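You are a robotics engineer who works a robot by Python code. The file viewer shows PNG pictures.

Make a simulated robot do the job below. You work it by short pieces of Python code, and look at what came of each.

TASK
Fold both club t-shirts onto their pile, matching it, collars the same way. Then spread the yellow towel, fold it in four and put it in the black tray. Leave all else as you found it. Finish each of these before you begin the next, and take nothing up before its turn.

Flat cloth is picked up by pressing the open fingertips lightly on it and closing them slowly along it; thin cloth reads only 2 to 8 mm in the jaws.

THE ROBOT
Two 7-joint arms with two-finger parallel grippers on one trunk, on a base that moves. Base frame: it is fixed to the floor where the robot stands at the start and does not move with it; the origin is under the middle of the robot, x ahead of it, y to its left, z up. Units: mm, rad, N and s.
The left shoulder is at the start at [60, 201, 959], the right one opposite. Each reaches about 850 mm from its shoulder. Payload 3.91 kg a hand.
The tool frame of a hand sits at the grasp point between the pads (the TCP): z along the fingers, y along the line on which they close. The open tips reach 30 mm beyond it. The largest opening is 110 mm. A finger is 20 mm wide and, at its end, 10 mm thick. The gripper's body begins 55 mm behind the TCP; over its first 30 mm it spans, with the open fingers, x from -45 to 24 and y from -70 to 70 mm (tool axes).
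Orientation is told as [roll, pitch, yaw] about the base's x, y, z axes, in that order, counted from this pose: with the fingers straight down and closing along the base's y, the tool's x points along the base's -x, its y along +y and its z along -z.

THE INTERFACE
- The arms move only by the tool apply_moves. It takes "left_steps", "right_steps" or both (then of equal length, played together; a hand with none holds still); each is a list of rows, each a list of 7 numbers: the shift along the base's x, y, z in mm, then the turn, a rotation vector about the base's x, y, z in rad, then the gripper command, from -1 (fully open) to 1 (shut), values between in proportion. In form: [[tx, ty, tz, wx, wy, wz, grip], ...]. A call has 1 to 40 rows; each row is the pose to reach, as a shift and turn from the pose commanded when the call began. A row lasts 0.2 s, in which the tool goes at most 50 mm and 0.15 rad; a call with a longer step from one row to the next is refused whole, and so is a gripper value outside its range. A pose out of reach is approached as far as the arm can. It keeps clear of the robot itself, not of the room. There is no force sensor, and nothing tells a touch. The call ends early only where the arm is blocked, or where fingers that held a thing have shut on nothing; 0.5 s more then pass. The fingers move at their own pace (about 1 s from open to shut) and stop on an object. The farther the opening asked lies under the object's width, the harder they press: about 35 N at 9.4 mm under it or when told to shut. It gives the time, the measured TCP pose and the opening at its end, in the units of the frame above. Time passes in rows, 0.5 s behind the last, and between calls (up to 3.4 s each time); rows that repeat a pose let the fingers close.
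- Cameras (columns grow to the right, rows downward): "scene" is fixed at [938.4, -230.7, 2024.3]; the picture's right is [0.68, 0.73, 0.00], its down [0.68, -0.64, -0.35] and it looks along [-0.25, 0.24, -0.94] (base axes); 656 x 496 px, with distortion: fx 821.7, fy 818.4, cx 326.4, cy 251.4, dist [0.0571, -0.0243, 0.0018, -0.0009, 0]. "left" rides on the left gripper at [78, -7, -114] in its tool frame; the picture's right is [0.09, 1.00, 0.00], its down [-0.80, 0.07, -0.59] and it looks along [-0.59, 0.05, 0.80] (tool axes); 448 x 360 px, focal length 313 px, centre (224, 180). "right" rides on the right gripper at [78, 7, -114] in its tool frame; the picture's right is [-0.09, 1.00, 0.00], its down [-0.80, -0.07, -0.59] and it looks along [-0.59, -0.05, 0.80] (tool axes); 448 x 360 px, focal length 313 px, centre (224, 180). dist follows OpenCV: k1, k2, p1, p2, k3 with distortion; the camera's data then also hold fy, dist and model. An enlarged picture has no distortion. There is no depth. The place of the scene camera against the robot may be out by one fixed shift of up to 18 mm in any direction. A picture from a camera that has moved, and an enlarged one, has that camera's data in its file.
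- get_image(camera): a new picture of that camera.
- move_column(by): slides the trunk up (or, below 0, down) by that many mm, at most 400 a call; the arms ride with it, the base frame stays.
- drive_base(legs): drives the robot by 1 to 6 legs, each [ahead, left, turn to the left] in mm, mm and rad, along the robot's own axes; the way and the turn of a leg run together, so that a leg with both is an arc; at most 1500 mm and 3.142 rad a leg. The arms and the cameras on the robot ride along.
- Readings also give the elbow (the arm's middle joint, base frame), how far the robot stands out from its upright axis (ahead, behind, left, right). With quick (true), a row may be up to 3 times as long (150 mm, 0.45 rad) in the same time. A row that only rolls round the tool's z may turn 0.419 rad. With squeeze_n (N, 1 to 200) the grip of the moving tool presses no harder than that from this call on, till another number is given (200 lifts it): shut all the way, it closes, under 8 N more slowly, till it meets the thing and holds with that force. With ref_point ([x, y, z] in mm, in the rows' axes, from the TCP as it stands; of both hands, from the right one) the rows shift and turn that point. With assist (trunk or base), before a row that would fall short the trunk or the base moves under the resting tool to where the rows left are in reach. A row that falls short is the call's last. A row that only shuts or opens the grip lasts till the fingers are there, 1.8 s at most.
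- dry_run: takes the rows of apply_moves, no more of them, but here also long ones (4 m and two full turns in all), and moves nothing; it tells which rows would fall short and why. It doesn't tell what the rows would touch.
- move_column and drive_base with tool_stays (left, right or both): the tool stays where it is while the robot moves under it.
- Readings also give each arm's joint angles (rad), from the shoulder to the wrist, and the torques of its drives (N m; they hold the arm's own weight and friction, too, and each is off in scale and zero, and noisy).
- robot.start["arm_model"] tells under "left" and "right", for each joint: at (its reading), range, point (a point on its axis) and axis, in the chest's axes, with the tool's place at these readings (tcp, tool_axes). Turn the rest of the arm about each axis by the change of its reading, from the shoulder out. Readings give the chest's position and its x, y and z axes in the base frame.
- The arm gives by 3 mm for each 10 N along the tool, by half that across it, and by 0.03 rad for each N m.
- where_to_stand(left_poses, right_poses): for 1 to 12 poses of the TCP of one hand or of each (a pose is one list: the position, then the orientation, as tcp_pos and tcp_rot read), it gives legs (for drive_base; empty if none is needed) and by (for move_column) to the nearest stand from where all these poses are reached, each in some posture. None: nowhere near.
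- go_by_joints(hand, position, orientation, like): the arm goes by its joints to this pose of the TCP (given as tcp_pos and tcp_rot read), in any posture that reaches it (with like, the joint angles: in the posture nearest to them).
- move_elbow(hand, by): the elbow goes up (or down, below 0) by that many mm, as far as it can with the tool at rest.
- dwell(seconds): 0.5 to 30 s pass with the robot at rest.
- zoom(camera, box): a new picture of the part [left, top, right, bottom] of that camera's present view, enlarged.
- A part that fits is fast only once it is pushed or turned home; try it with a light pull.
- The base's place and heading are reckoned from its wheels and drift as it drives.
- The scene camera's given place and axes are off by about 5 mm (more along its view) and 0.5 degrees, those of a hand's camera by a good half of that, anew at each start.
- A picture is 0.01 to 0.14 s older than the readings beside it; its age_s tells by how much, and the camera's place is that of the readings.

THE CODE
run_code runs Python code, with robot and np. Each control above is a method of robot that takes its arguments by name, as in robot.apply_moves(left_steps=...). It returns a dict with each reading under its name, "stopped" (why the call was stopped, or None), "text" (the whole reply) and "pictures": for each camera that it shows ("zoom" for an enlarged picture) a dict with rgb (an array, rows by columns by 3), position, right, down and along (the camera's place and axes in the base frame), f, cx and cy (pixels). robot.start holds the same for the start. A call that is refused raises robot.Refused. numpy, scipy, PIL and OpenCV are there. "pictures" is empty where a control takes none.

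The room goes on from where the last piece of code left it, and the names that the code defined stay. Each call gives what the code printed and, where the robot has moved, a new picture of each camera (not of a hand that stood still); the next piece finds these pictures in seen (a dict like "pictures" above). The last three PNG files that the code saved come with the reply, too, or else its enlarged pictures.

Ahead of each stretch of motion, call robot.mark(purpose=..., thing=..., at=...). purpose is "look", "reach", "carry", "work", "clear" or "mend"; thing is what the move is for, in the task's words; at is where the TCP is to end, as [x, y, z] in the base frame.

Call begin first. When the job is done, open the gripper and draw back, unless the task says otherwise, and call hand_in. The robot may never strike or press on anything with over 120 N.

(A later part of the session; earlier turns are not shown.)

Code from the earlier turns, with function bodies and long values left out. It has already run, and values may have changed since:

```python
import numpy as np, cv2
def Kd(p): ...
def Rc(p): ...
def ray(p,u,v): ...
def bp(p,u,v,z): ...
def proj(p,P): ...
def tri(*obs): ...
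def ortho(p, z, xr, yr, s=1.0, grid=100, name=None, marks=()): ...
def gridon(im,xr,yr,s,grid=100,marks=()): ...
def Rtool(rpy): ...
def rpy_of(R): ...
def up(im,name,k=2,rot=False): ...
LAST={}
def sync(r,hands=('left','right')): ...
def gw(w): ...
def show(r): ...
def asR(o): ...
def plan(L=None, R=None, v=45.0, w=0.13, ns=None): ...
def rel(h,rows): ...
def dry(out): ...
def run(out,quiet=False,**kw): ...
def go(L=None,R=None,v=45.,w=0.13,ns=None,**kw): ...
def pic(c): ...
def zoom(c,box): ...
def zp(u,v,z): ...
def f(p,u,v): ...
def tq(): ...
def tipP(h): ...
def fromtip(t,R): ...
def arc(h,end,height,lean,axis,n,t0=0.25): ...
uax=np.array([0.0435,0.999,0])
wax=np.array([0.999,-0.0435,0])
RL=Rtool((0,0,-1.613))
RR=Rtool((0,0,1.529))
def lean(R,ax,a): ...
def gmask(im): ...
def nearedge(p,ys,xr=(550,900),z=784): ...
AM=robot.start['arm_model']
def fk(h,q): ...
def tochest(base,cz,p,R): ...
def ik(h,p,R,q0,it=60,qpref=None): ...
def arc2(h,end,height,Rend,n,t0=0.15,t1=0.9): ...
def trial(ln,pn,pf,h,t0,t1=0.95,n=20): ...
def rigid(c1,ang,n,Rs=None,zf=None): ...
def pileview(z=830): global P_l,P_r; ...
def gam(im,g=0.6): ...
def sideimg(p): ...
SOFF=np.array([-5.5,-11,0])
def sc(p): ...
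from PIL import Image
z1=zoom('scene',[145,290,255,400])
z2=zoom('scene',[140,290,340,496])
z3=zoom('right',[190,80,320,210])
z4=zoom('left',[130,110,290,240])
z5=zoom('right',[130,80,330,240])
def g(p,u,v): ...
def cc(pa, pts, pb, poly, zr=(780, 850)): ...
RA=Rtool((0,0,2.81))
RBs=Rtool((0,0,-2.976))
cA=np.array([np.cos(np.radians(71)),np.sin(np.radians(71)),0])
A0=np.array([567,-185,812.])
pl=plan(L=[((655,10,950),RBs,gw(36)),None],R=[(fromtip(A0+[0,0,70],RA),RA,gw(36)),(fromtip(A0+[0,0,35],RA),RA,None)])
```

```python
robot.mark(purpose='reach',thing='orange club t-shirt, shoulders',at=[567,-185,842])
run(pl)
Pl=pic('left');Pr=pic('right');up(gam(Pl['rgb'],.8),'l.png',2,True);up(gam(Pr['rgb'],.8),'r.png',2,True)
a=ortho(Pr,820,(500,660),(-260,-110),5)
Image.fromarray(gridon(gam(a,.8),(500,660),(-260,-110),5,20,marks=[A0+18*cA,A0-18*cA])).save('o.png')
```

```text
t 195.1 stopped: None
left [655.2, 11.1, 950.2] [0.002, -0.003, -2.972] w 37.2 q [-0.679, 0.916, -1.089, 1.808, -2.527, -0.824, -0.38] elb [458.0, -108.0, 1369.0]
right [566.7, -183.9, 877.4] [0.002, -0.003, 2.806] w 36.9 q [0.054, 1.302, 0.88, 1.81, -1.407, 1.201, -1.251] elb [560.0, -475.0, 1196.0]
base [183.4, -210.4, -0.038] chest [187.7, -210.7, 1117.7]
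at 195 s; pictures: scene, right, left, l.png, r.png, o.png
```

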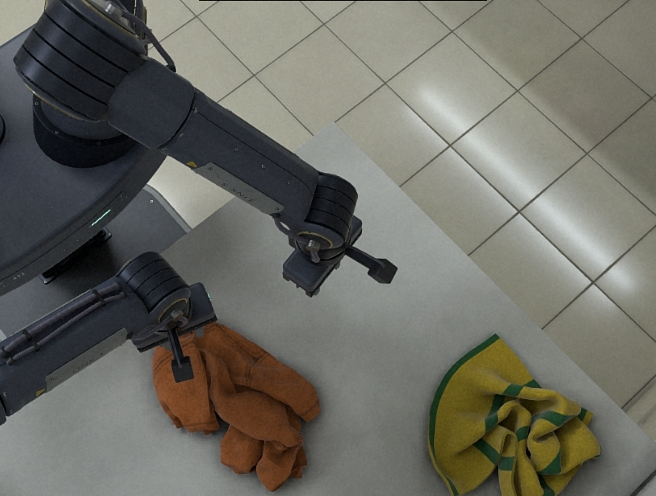

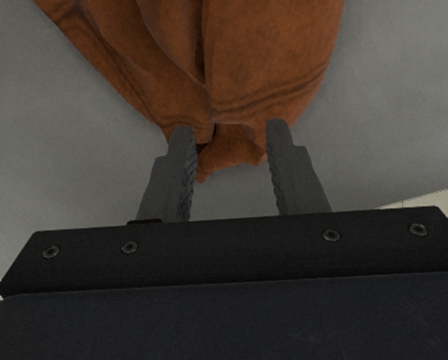

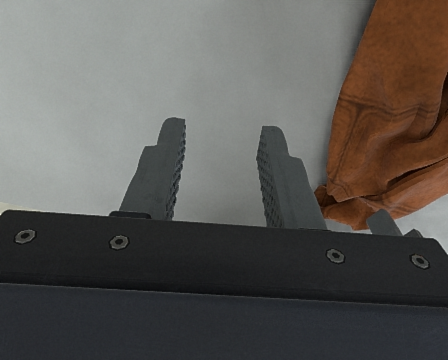

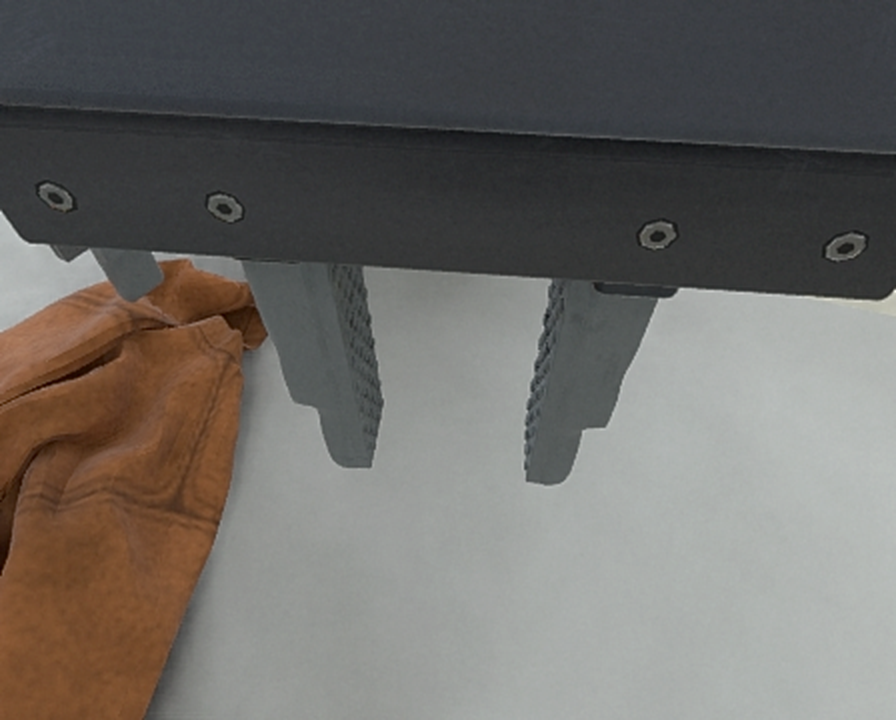

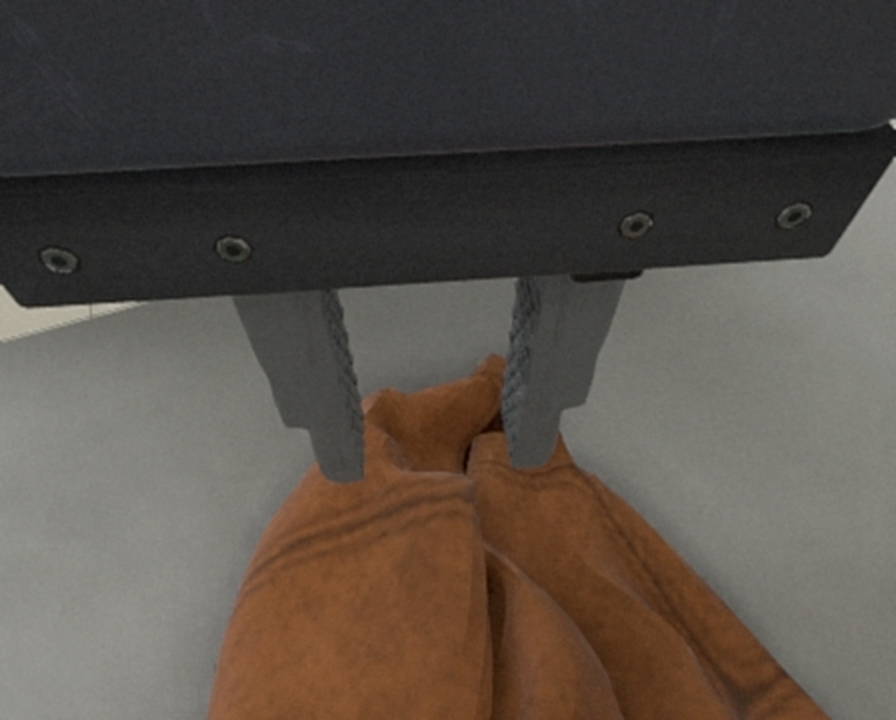

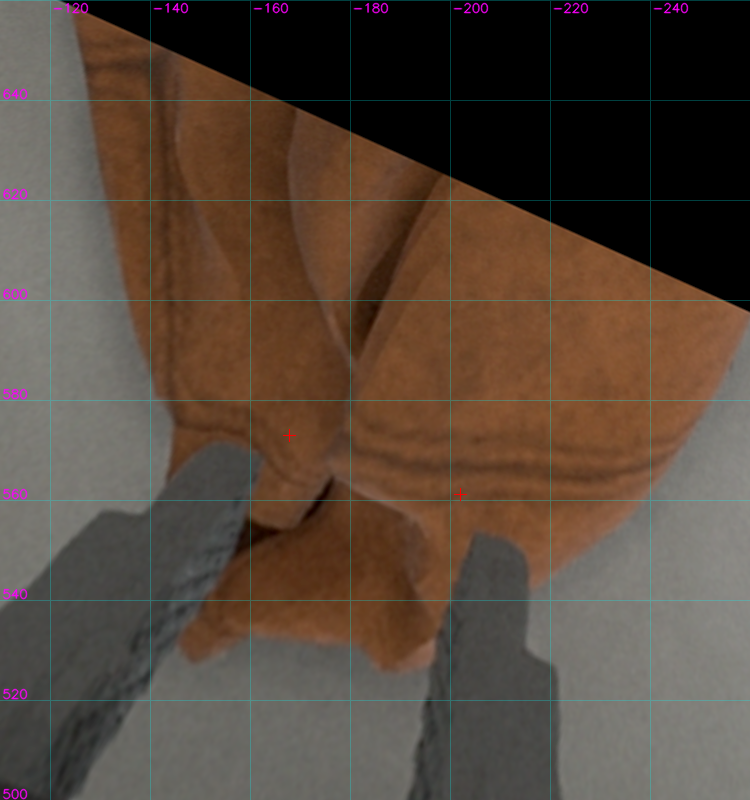

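```python
A0=np.array([569,-189.5,811.]); A1=A0+13*cA
go(R=[(fromtip(A0,RA),RA,None),(fromtip(A1,RA),RA,1.),(fromtip(A1+[0,0,1],RA),RA,1.)],ns=[2,6,2])
Pl=pic('left');Pr=pic('right');up(gam(Pl['rgb'],.8),'l.png',2,True);up(gam(Pr['rgb'],.8),'r.png',2,True)
```

```text
t 197.4 stopped: None
left [655.2, 11.1, 950.1] [0.002, -0.003, -2.972] w 37.2 q [-0.677, 0.918, -1.087, 1.808, -2.527, -0.822, -0.382] elb [459.0, -108.0, 1369.0]
right [573.5, -176.1, 842.1] [0.002, -0.002, 2.81] w 3.1 q [0.042, 1.386, 0.827, 1.751, -1.475, 1.164, -1.253] elb [567.0, -462.0, 1172.0]
base [183.4, -210.5, -0.038] chest [187.7, -210.6, 1118.5]
at 197 s; pictures: scene, right, l.png, r.png
```

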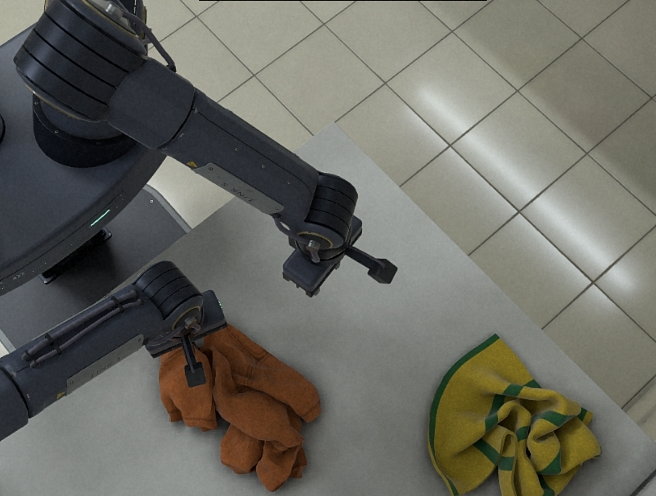

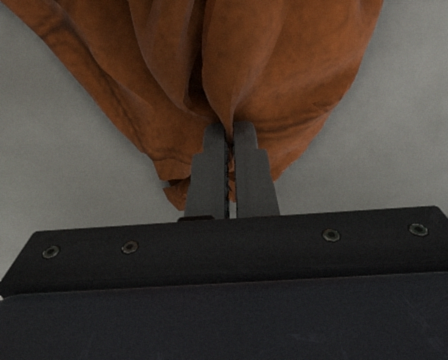

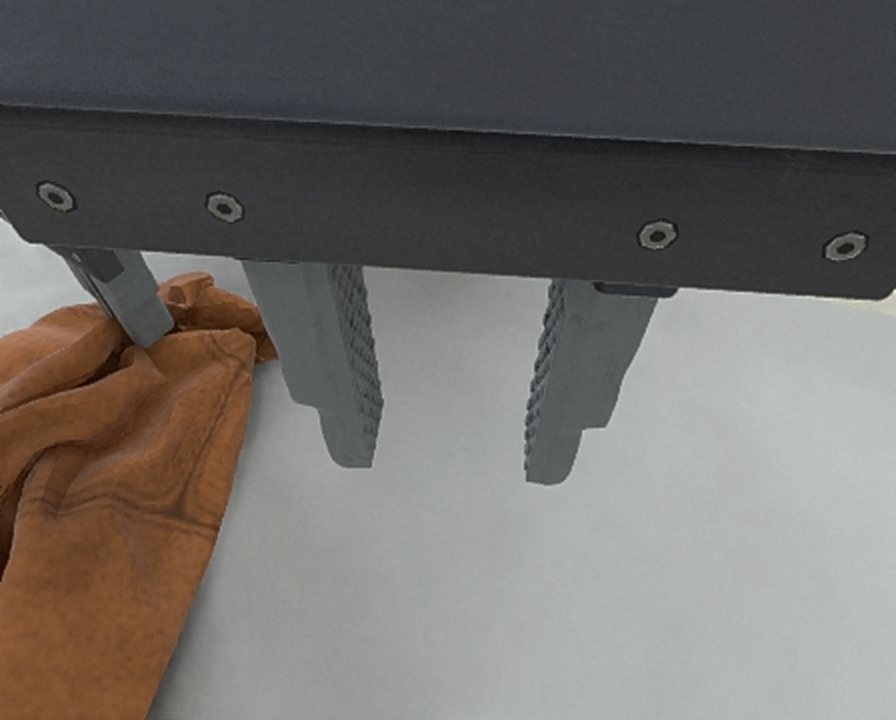

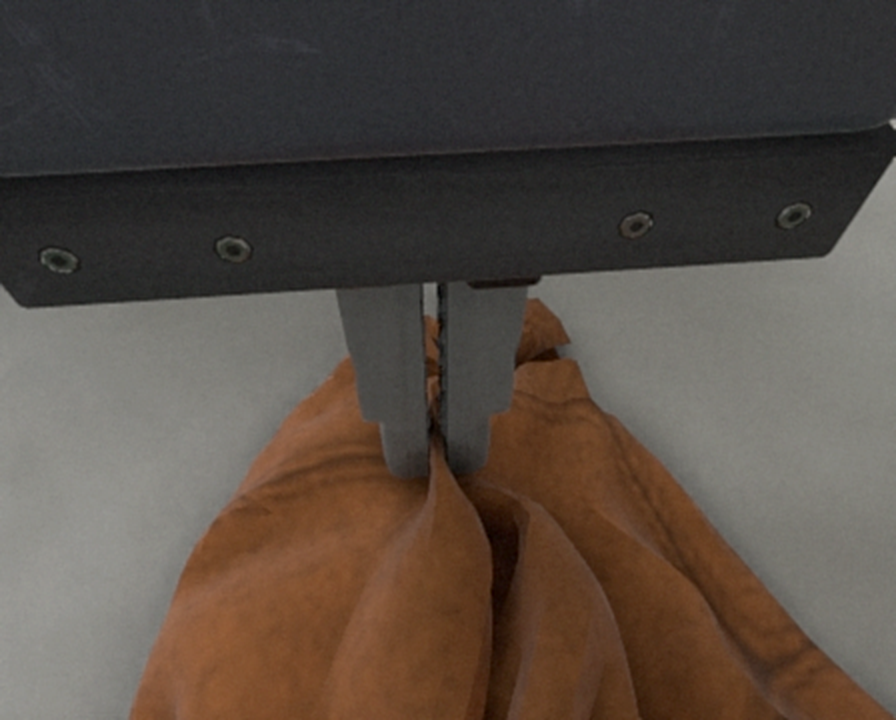

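```python
robot.mark(purpose='work',thing='orange club t-shirt, open out its shoulders',at=[590,-310,890])
Rm=Rtool((0,0,2.55)); Re=Rtool((0,0,2.0))
pl=plan(L=[((655,-15,935),None,None),((642,-100,890),None,None)],R=[(fromtip((578,-205,855),Rm),Rm,None),(fromtip((590,-305,865),Re),Re,None)],v=30)
d=dry(pl)
if 'every row' in d['text']: run(pl)
def views(g_=.8):
    global Pl,Pr,Ps
    Pl=pic('left');Pr=pic('right');Ps=pic('scene');up(gam(Pl['rgb'],g_),'l.png',2,True);up(gam(Pr['rgb'],g_),'r.png',2,True)
views()
z2=zoom('scene',[100,250,360,496]); up(gam(z2['rgb'],.7),'s.png',2)
```

```text
DRY 7 rows: every row is in reach
t 199.4 stopped: None
left [641.6, -100.2, 890.0] [0.0, -0.003, -2.972] w 37.2 q [-0.812, 1.107, -0.929, 1.829, -2.375, -0.695, -0.216] elb [455.0, -174.0, 1336.0]
right [590.1, -304.3, 895.1] [-0.002, 0.0, 2.0] w 3.1 q [0.346, 1.075, 0.864, 1.941, -1.347, 1.124, -0.705] elb [510.9, -575.0, 1236.0]
base [183.4, -210.4, -0.038] chest [187.6, -211.2, 1118.9]
at 200 s; pictures: scene, right, left, l.png, r.png, s.png
```

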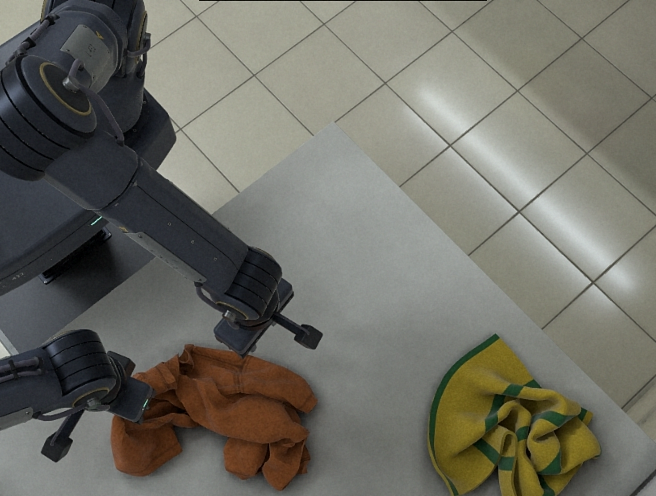

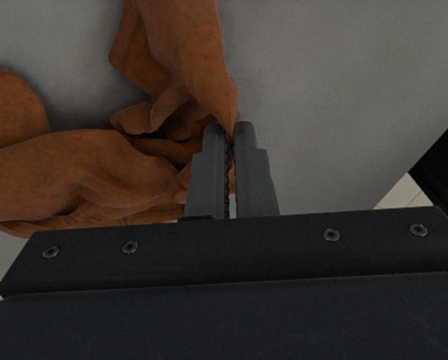

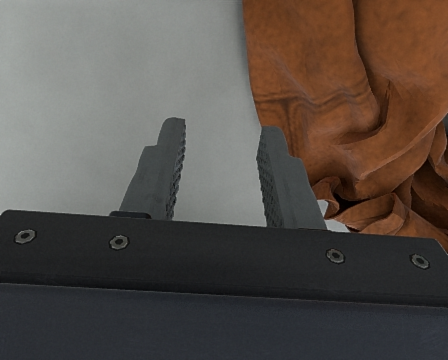

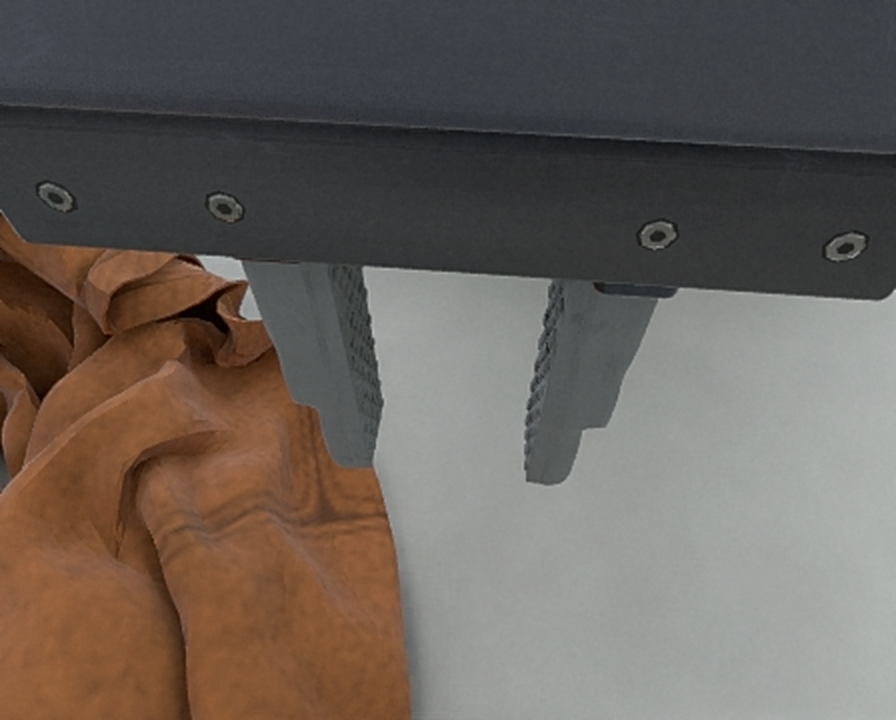

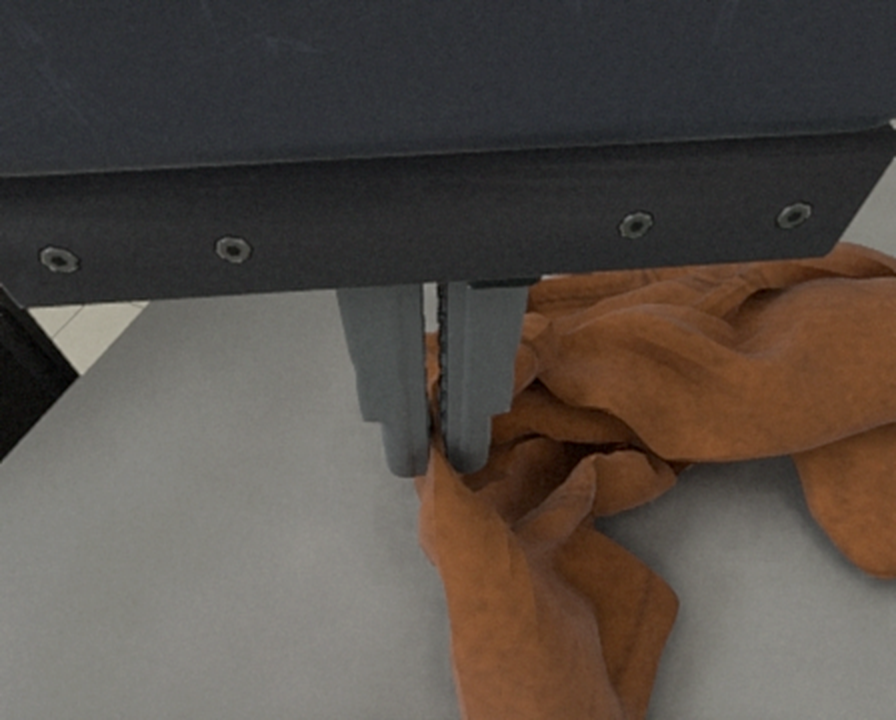

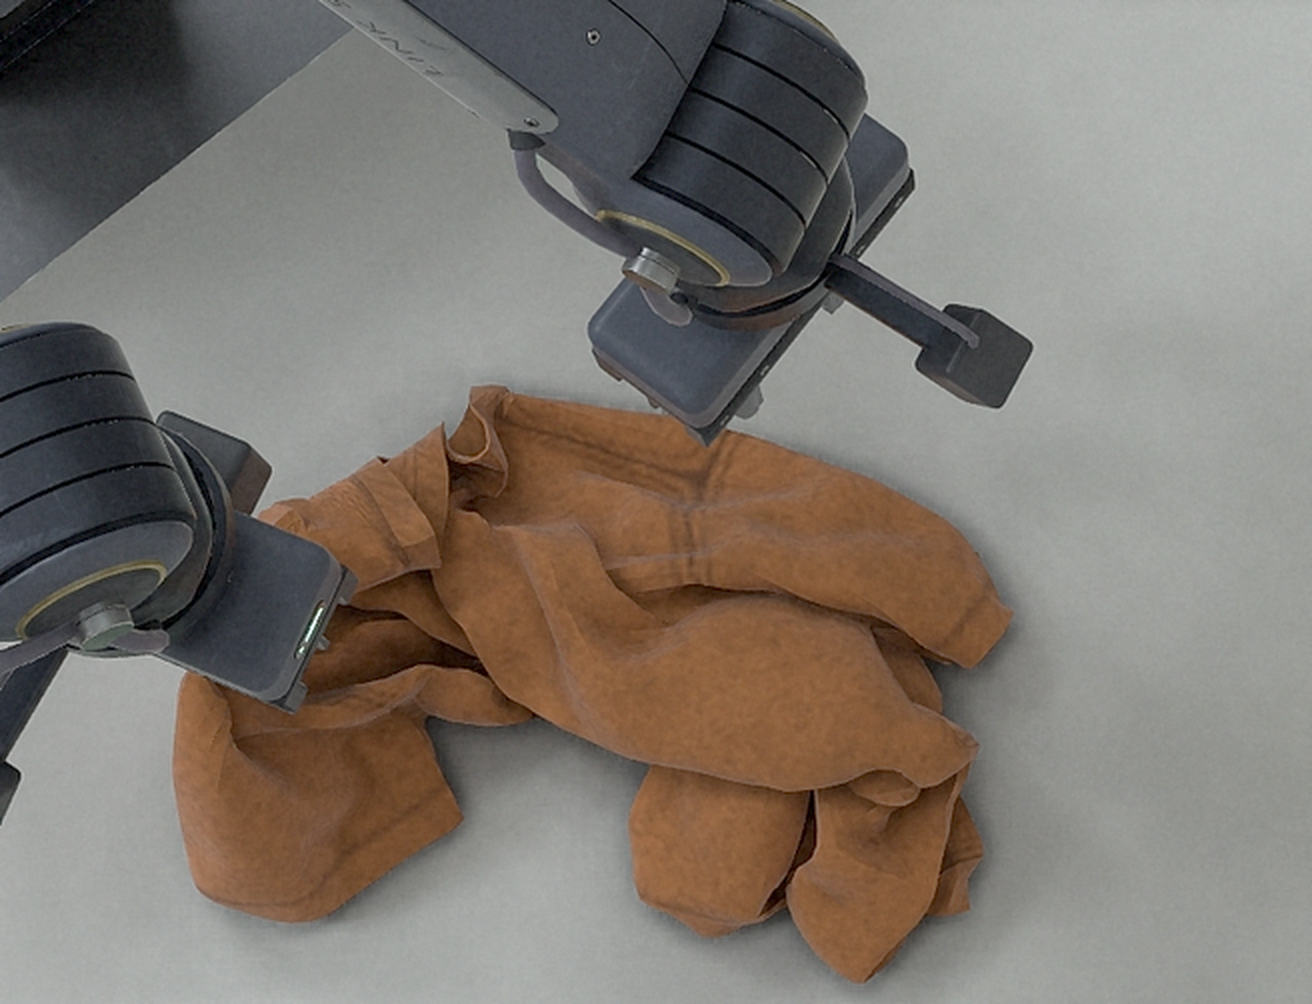

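```python
print(tri(f(Pl,322,515),g(z2,700,478)))
for z in (790,797,805): print(bp(*f(Pl,322,515),z), bp(*f(Pl,302,410),z), bp(*f(Pl,388,520),z))
print(bp(*g(z2,700,478),797),bp(*g(z2,505,410),797))
a=ortho(Pl,797,(540,720),(-220,-70),5)
Image.fromarray(gridon(gam(a,.8),(540,720),(-220,-70),5,20)).save('o.png')
zz=zoom('right',[100,0,300,200]);up(gam(zz['rgb'],.7),'r.png',2,True)
```

```text
(array([ 642.52280687, -150.13315588,  781.3107375 ]), [2.3639640938235433, 2.3639640938236908])
[ 643.18210307 -146.91427147  790.        ] [ 603.83543114 -171.03053196  790.        ] [ 638.96742278 -123.50058396  790.        ]
[ 645.63894822 -144.72753629  797.        ] [ 607.5877923  -168.04975246  797.        ] [ 641.56303916 -122.08476041  797.        ]
[ 648.44677125 -142.22841036  805.        ] [ 611.87620505 -164.6431473   805.        ] [ 644.52945787 -120.46667634  805.        ]
[ 648.48256204 -151.99945346  797.        ] [ 579.34393479 -188.27023538  797.        ]
at 204 s; pictures: o.png, r.png
```

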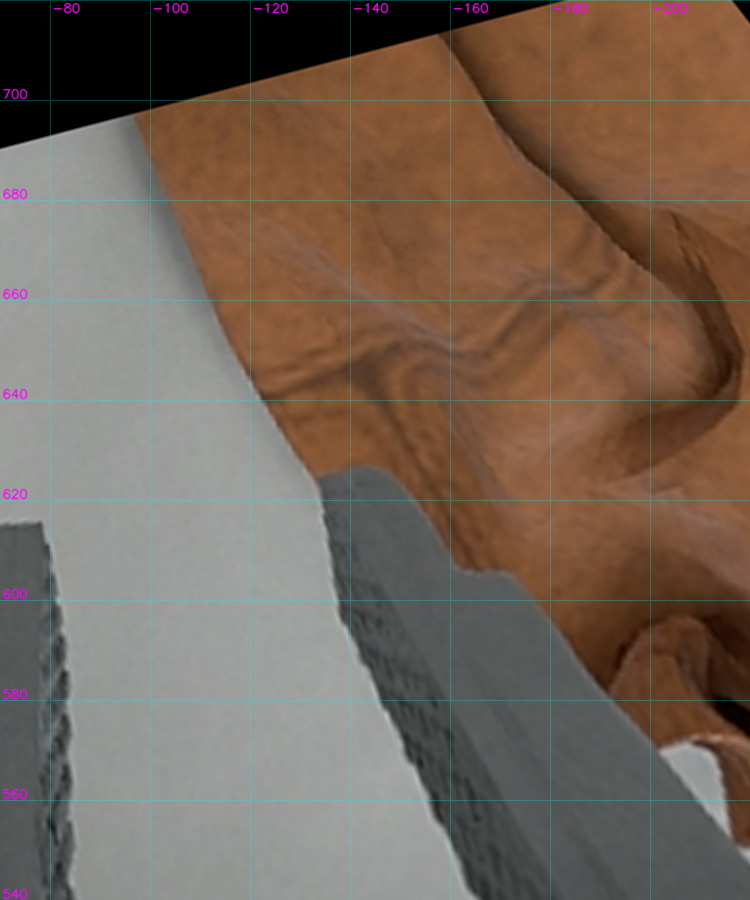

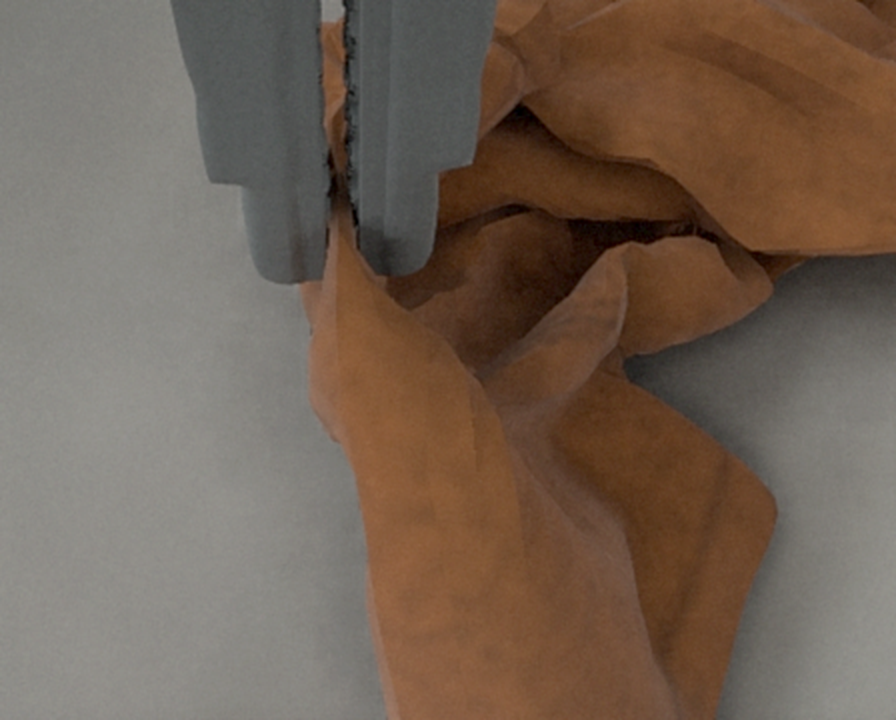

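```python
robot.mark(purpose='reach',thing='orange club t-shirt, second shoulder',at=[638,-150,813])
RB=Rtool((0,0,-2.6)); B0=np.array([638,-150,783.])
pl=plan(L=[(fromtip(B0+[0,0,25],RB),RB,gw(30)),(fromtip(B0,RB),RB,None)],ns=[3,2])
d=dry(pl)
if 'every row' in d['text']: run(pl)
views()
```

```text
DRY 5 rows: every row is in reach
t 205.3 stopped: None
left [638.2, -151.0, 815.2] [0.007, 0.0, -2.599] w 29.4 q [-0.824, 1.339, -0.841, 1.747, -2.147, -0.618, 0.127] elb [469.1, -220.0, 1275.0]
right [589.9, -304.5, 895.0] [-0.002, -0.002, 2.002] w 3.1 q [0.344, 1.077, 0.862, 1.941, -1.347, 1.124, -0.705] elb [511.0, -575.0, 1235.0]
base [183.4, -210.5, -0.038] chest [187.4, -211.6, 1119.0]
at 205 s; pictures: scene, left, l.png, r.png
```

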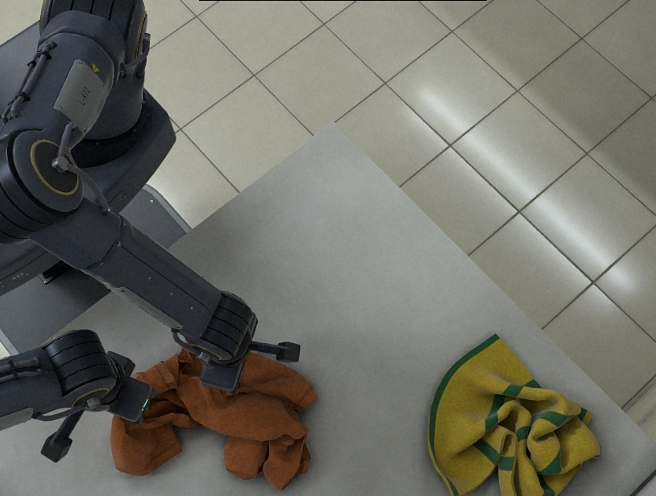

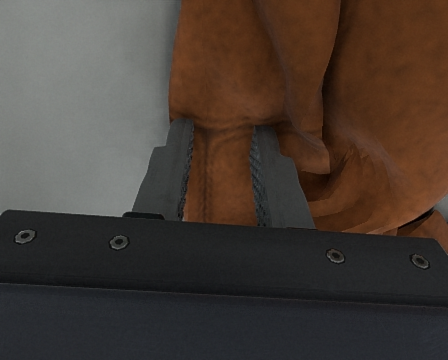

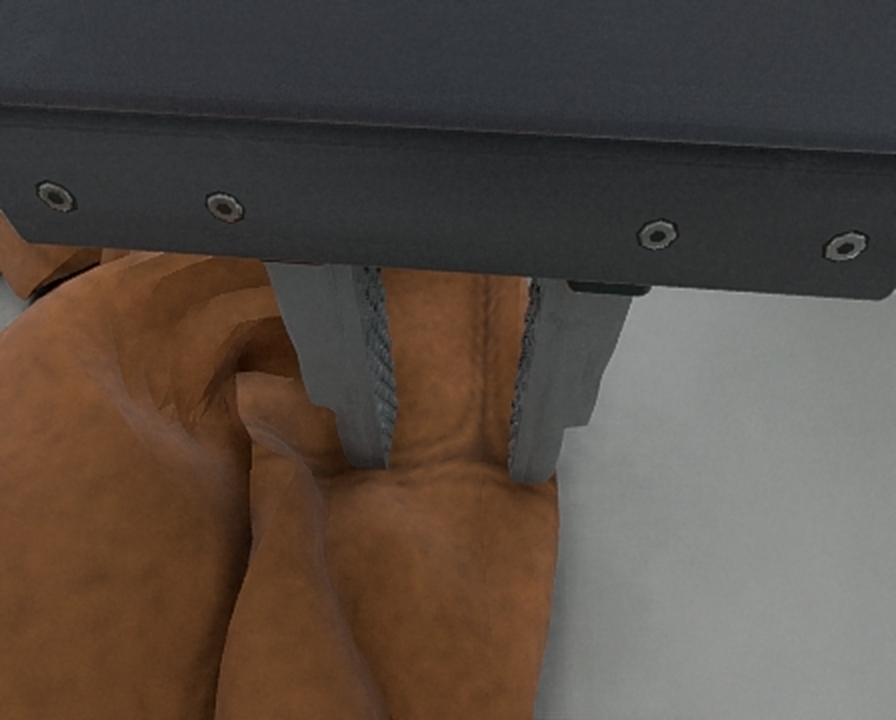

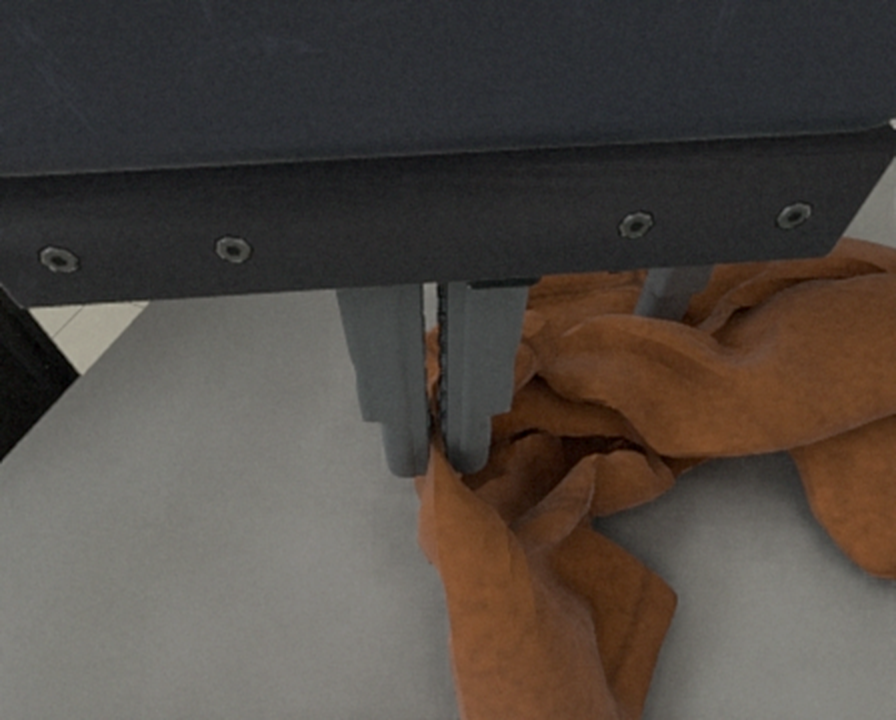

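```python
go(L=[(fromtip(B0+[0,1,2],RB),RB,1.),(fromtip(B0+[0,1,3],RB),RB,1.)],ns=[6,2])
views()
```

```text
t 209.5 stopped: None
left [637.8, -147.8, 816.5] [0.0, -0.003, -2.601] w 2.1 q [-0.822, 1.335, -0.848, 1.749, -2.155, -0.627, 0.126] elb [469.0, -220.0, 1276.0]
right [590.0, -304.3, 895.2] [-0.002, -0.002, 2.002] w 3.1 q [0.344, 1.075, 0.864, 1.941, -1.347, 1.126, -0.705] elb [511.0, -575.0, 1235.0]
base [183.4, -210.5, -0.038] chest [187.6, -211.5, 1118.9]
at 210 s; pictures: scene, left, l.png, r.png
```

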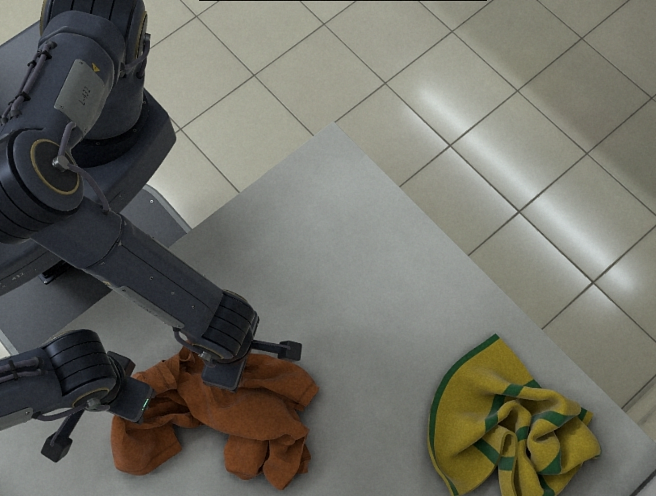

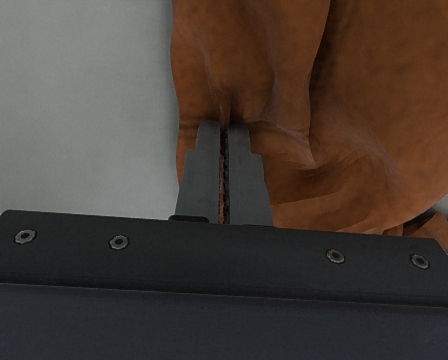

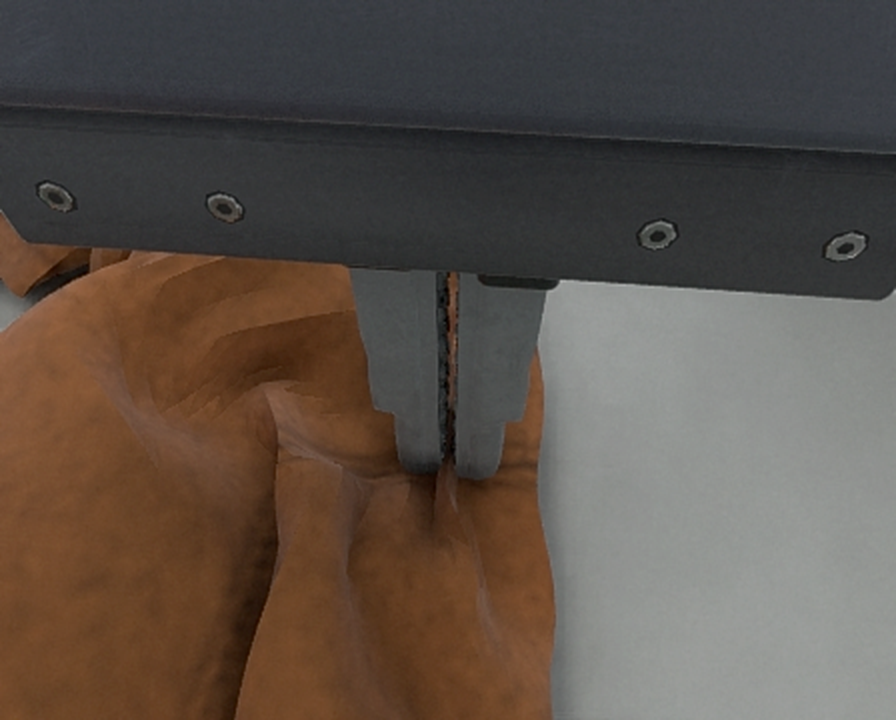

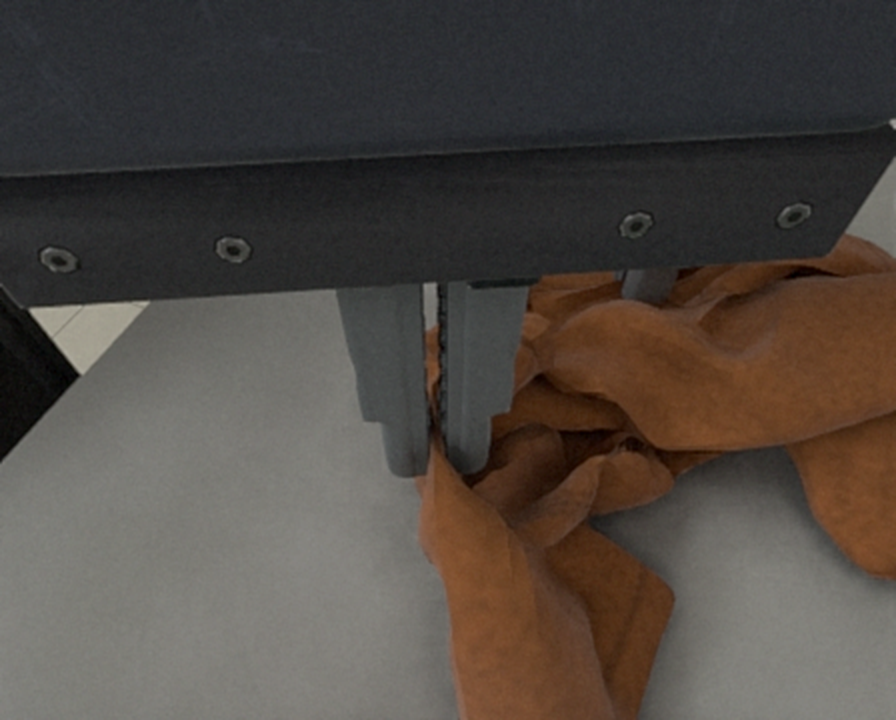

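```python
print(uax,wax)
YC=-205.
def pair(c,half,a=0.,hs=None):
    # c: centre of the two tips; a: lean about wax
    Rl=lean(RL,wax,a);Rr=lean(RR,wax,a);c=np.array(c,float)
    return (fromtip(c+half*np.array(wax),Rl),Rl,None),(fromtip(c-half*np.array(wax),Rr),Rr,None)
def plan2(lst,**k): return plan(L=[x[0] for x in lst],R=[x[1] for x in lst],**k)
Rm=Rtool((0,0,-2.2))
w1=((fromtip((635,-110,870),Rm),Rm,None),(fromtip((600,-315,890),Rtool((0,0,1.8))),Rtool((0,0,1.8)),None))
pl=plan2([w1,pair((640,YC,1000),128,-0.15),pair((700,YC,1240),130,-0.7)],v=45)
print(lean(RL,wax,-0.7)[:,2])
dry(pl)
for x in (820,860,900,940):
    for a in (-0.7,-1.0):
        p2=plan2([w1,pair((640,YC,1000),128,-0.15),pair((700,YC,1240),130,-0.7),pair((x,YC,1200),130,a)],v=45); print(x,a,end=' ');dry(p2)
```

```text
[0.0435 0.999  0.    ] [ 0.999  -0.0435  0.    ]
[-0.02802372 -0.64357927 -0.76486626]
DRY 15 rows: left hand would fall short: row 15 (row 15: joint 4 at its end (1 is at the shoulder); short by 11.0 mm and 0.017 rad; no clear posture reaches the last pose from here; it does with the base 100.0 mm ahead and 0.0 to the left; it does with the tool turned by [-0.017, -0.401, 0.332] rad about the base axes; with assist the robot looks for a place from which the rows are in reach)
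right hand would fall short: row 10, 11, 12, 13, 14, 15 (row 10: the arm would meet the other arm; short by 35.0 mm and 0.087 rad; no clear posture reaches the last pose from here; it does with the base -71.0 mm ahead and 71.0 to the left; it does with the tool turned by [0.0, -0.192, 0.175] rad about the base axes; with assist the robot looks for a place from which the rows are in reach)
820 -0.7 DRY 18 rows: left hand would fall short: row 15, 16, 17, 18 (row 15: joint 4 at its end (1 is at the shoulder); short by 11.0 mm and 0.017 rad; no clear posture reaches the last pose from here; it does with the base 200.0 mm ahead and 0.0 to the left; with assist the robot looks for a place from which the rows are in reach)
right hand would fall short: row 10, 11, 12, 13, 14, 15, 16, 17, 18 (row 10: the arm would meet the other arm; short by 35.0 mm and 0.087 rad; no clear posture reaches the last pose from here; it does with the base 100.0 mm ahead and 0.0 to the left; it does with the tool turned by [-0.017, -0.401, 0.332] rad about the base axes; with assist the robot looks for a place from which the rows are in reach)
820 -1.0 DRY 18 rows: left hand would fall short: row 15, 16, 17, 18 (row 15: joint 4 at its end (1 is at the shoulder); short by 11.0 mm and 0.017 rad; no clear posture reaches the last pose from here; it does with the base 200.0 mm ahead and 0.0 to the left; with assist the robot looks for a place from which the rows are in reach)
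right hand would fall short: row 10, 11, 12, 13, 14, 15, 16, 17, 18 (row 10: the arm would meet the other arm; short by 35.0 mm and 0.087 rad; no clear posture reaches the last pose from here; it does with the base 0.0 mm ahead and 200.0 to the left; it does with the tool turned by [-0.017, -0.279, 0.436] rad about the base axes; with assist the robot looks for a place from which the rows are in reach)
860 -0.7 DRY 19 rows: left hand would fall short: row 15, 16, 17, 18, 19 (row 15: joint 4 at its end (1 is at the shoulder); short by 11.0 mm and 0.017 rad; no clear posture reaches the last pose from here; it does with the base 200.0 mm ahead and 0.0 to the left; with assist the robot looks for a place from which the rows are in reach)
right hand would fall short: row 10, 11, 12, 13, 14, 15, 16, 17, 18, 19 (row 10: the arm would meet the other arm; short by 35.0 mm and 0.087 rad; no clear posture reaches the last pose from here; it does with the base 71.0 mm ahead and 71.0 to the left; it does with the tool turned by [0.367, -0.297, 0.244] rad about the base axes; with assist the robot looks for a place from which the rows are in reach)
860 -1.0 DRY 19 rows: left hand would fall short: row 15, 16, 17, 18, 19 (row 15: joint 4 at its end (1 is at the shoulder); short by 11.0 mm and 0.017 rad; no clear posture reaches the last pose from here; it does with the base 200.0 mm ahead and 0.0 to the left; with assist the robot looks for a place from which the rows are in reach)
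right hand would fall short: row 10, 11, 12, 13, 14, 15, 16, 17, 18, 19 (row 10: the arm would meet the other arm; short by 35.0 mm and 0.087 rad; no clear posture reaches the last pose from here; it does with the base 0.0 mm ahead and 200.0 to the left; with assist the robot looks for a place from which the rows are in reach)
900 -0.7 DRY 20 rows: left hand would fall short: row 15, 16, 17, 18, 19, 20 (row 15: joint 4 at its end (1 is at the shoulder); short by 11.0 mm and 0.017 rad; no clear posture reaches the last pose from here; it does with the base 300.0 mm ahead and 0.0 to the left; with assist the robot looks for a place from which the rows are in reach)
right hand would fall short: row 10, 11, 12, 13, 14, 15, 16, 17, 18, 19, 20 (row 10: the arm would meet the other arm; short by 35.0 mm and 0.087 rad; no clear posture reaches the last pose from here; it does with the base 141.0 mm ahead and 141.0 to the left; with assist the robot looks for a place from which the rows are in reach)
900 -1.0 DRY 20 rows: left hand would fall short: row 15, 16, 17, 18, 19, 20 (row 15: joint 4 at its end (1 is at the shoulder); short by 11.0 mm and 0.017 rad; no clear posture reaches the last pose from here; it does with the base 300.0 mm ahead and 0.0 to the left; with assist the robot looks for a place from which the rows are in reach)
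right hand would fall short: row 10, 11, 12, 13, 14, 15, 16, 17, 18, 19, 20 (row 10: the arm would meet the other arm; short by 35.0 mm and 0.087 rad; no clear posture reaches the last pose from here; it does with the base 141.0 mm ahead and 141.0 to the left and the trunk moved by -150.0; with assist the robot looks for a place from which the rows are in reach)
940 -0.7 DRY 21 rows: left hand would fall short: row 15, 16, 17, 18, 19, 20, 21 (row 15: joint 4 at its end (1 is at the shoulder); short by 11.0 mm and 0.017 rad; no clear posture reaches the last pose from here; it does with the base 300.0 mm ahead and 0.0 to the left; with assist the robot looks for a place from which the rows are in reach)
right hand would fall short: row 10, 11, 12, 13, 14, 15, 16, 17, 18, 19, 20, 21 (row 10: the arm would meet the other arm; short by 35.0 mm and 0.087 rad; no clear posture reaches the last pose from here; it does with the base 200.0 mm ahead and 0.0 to the left; with assist the robot looks for a place from which the rows are in reach)
940 -1.0 DRY 21 rows: left hand would fall short: row 15, 16, 17, 18, 19, 20, 21 (row 15: joint 4 at its end (1 is at the shoulder); short by 11.0 mm and 0.017 rad; no clear posture reaches the last pose from here; it does with the base 300.0 mm ahead and 0.0 to the left; with assist the robot looks for a place from which the rows are in reach)
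right hand would fall short: row 10, 11, 12, 13, 14, 15, 16, 17, 18, 19, 20, 21 (row 10: the arm would meet the other arm; short by 35.0 mm and 0.087 rad; no clear posture reaches the last pose from here; it does with the base 141.0 mm ahead and 141.0 to the left; with assist the robot looks for a place from which the rows are in reach)
at 210 s; pictures: scene
```

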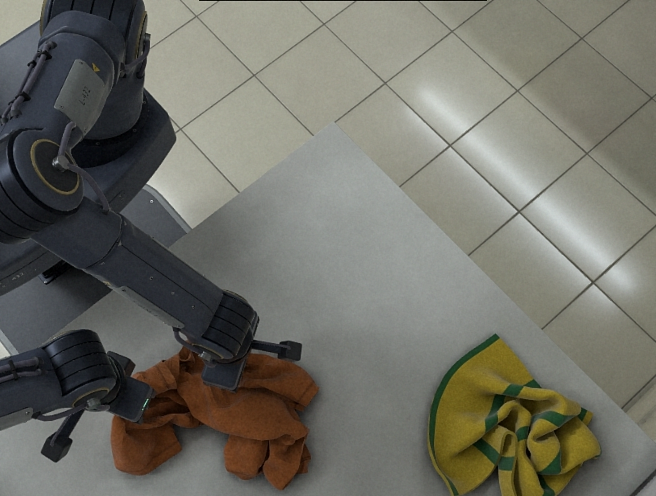

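```python
def pair(c,half,a=0.,g=None):
    Rl=lean(RL,uax,a);Rr=lean(RR,uax,a);c=np.array(c,float)
    return (fromtip(c+half*np.array(uax),Rl),Rl,g),(fromtip(c-half*np.array(uax),Rr),Rr,g)
print(lean(RL,uax,-0.7)[:,2])
def sd(pl):
    n=len(next(iter(pl.values()))); idx=list(range(n)) if n<=40 else sorted(set(np.linspace(0,n-1,40).round().astype(int)))
    t=robot.dry_run(**{h+'_steps':rel(h,[pl[h][i] for i in idx]) for h in pl})['text']
    ok='every row' in t
    print(n,'rows','OK' if ok else ' | '.join(s.split('; no clear')[0][:170] for s in t.split('\n'))); return ok
base=[w1,pair((640,YC,1000),128,-0.15),pair((700,YC,1240),130,-0.7)]
sd(plan2(base))
for x in (820,860,900,940):
    for a in (-0.7,-1.0):
        print(x,a,end=' ');sd(plan2(base+[pair((x,YC,1200),130,a)]))
```

```text
[ 0.64357927 -0.02802372 -0.76486626]
15 rows OK
820 -0.7 18 rows OK
820 -1.0 18 rows OK
860 -0.7 19 rows OK
860 -1.0 19 rows OK
900 -0.7 20 rows OK
900 -1.0 20 rows OK
940 -0.7 21 rows OK
940 -1.0 21 rows OK
at 210 s; pictures: scene
```

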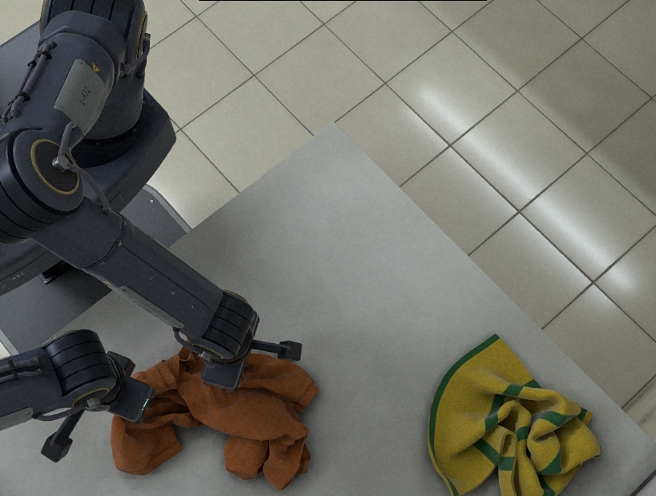

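```python
robot.mark(purpose='work',thing='orange club t-shirt, lift by the shoulders and stretch',at=[690,-75,1275])
pl=plan2([w1,pair((640,YC,1000),126,-0.15),pair((700,YC,1250),128,-0.55)],v=42)
if sd(pl): run(pl)
views();tq()
up(gam(Ps['rgb'],.8),'s.png',2)
```

```text
15 rows OK
t 213.0 stopped: None
left [689.9, -76.1, 1276.2] [0.55, -0.003, -1.614] w 2.1 q [-1.393, 0.883, -1.881, 1.522, -2.377, -1.21, 1.134] elb [293.0, -181.0, 1408.0]
right [678.6, -331.6, 1276.3] [-0.544, 0.0, 1.526] w 3.1 q [0.271, 0.461, 1.211, 1.48, -1.073, 1.442, -0.66] elb [376.0, -562.0, 1389.0]
base [183.4, -210.4, -0.038] chest [186.8, -211.3, 1118.0]
tq [-2.76, -7.09, -3.66, -6.47, 0.23, 0.72, -0.03] [-3.53, -10.1, 2.71, -5.02, -0.54, -0.22, -0.04]
at 213 s; pictures: scene, right, left, l.png, r.png, s.png
```

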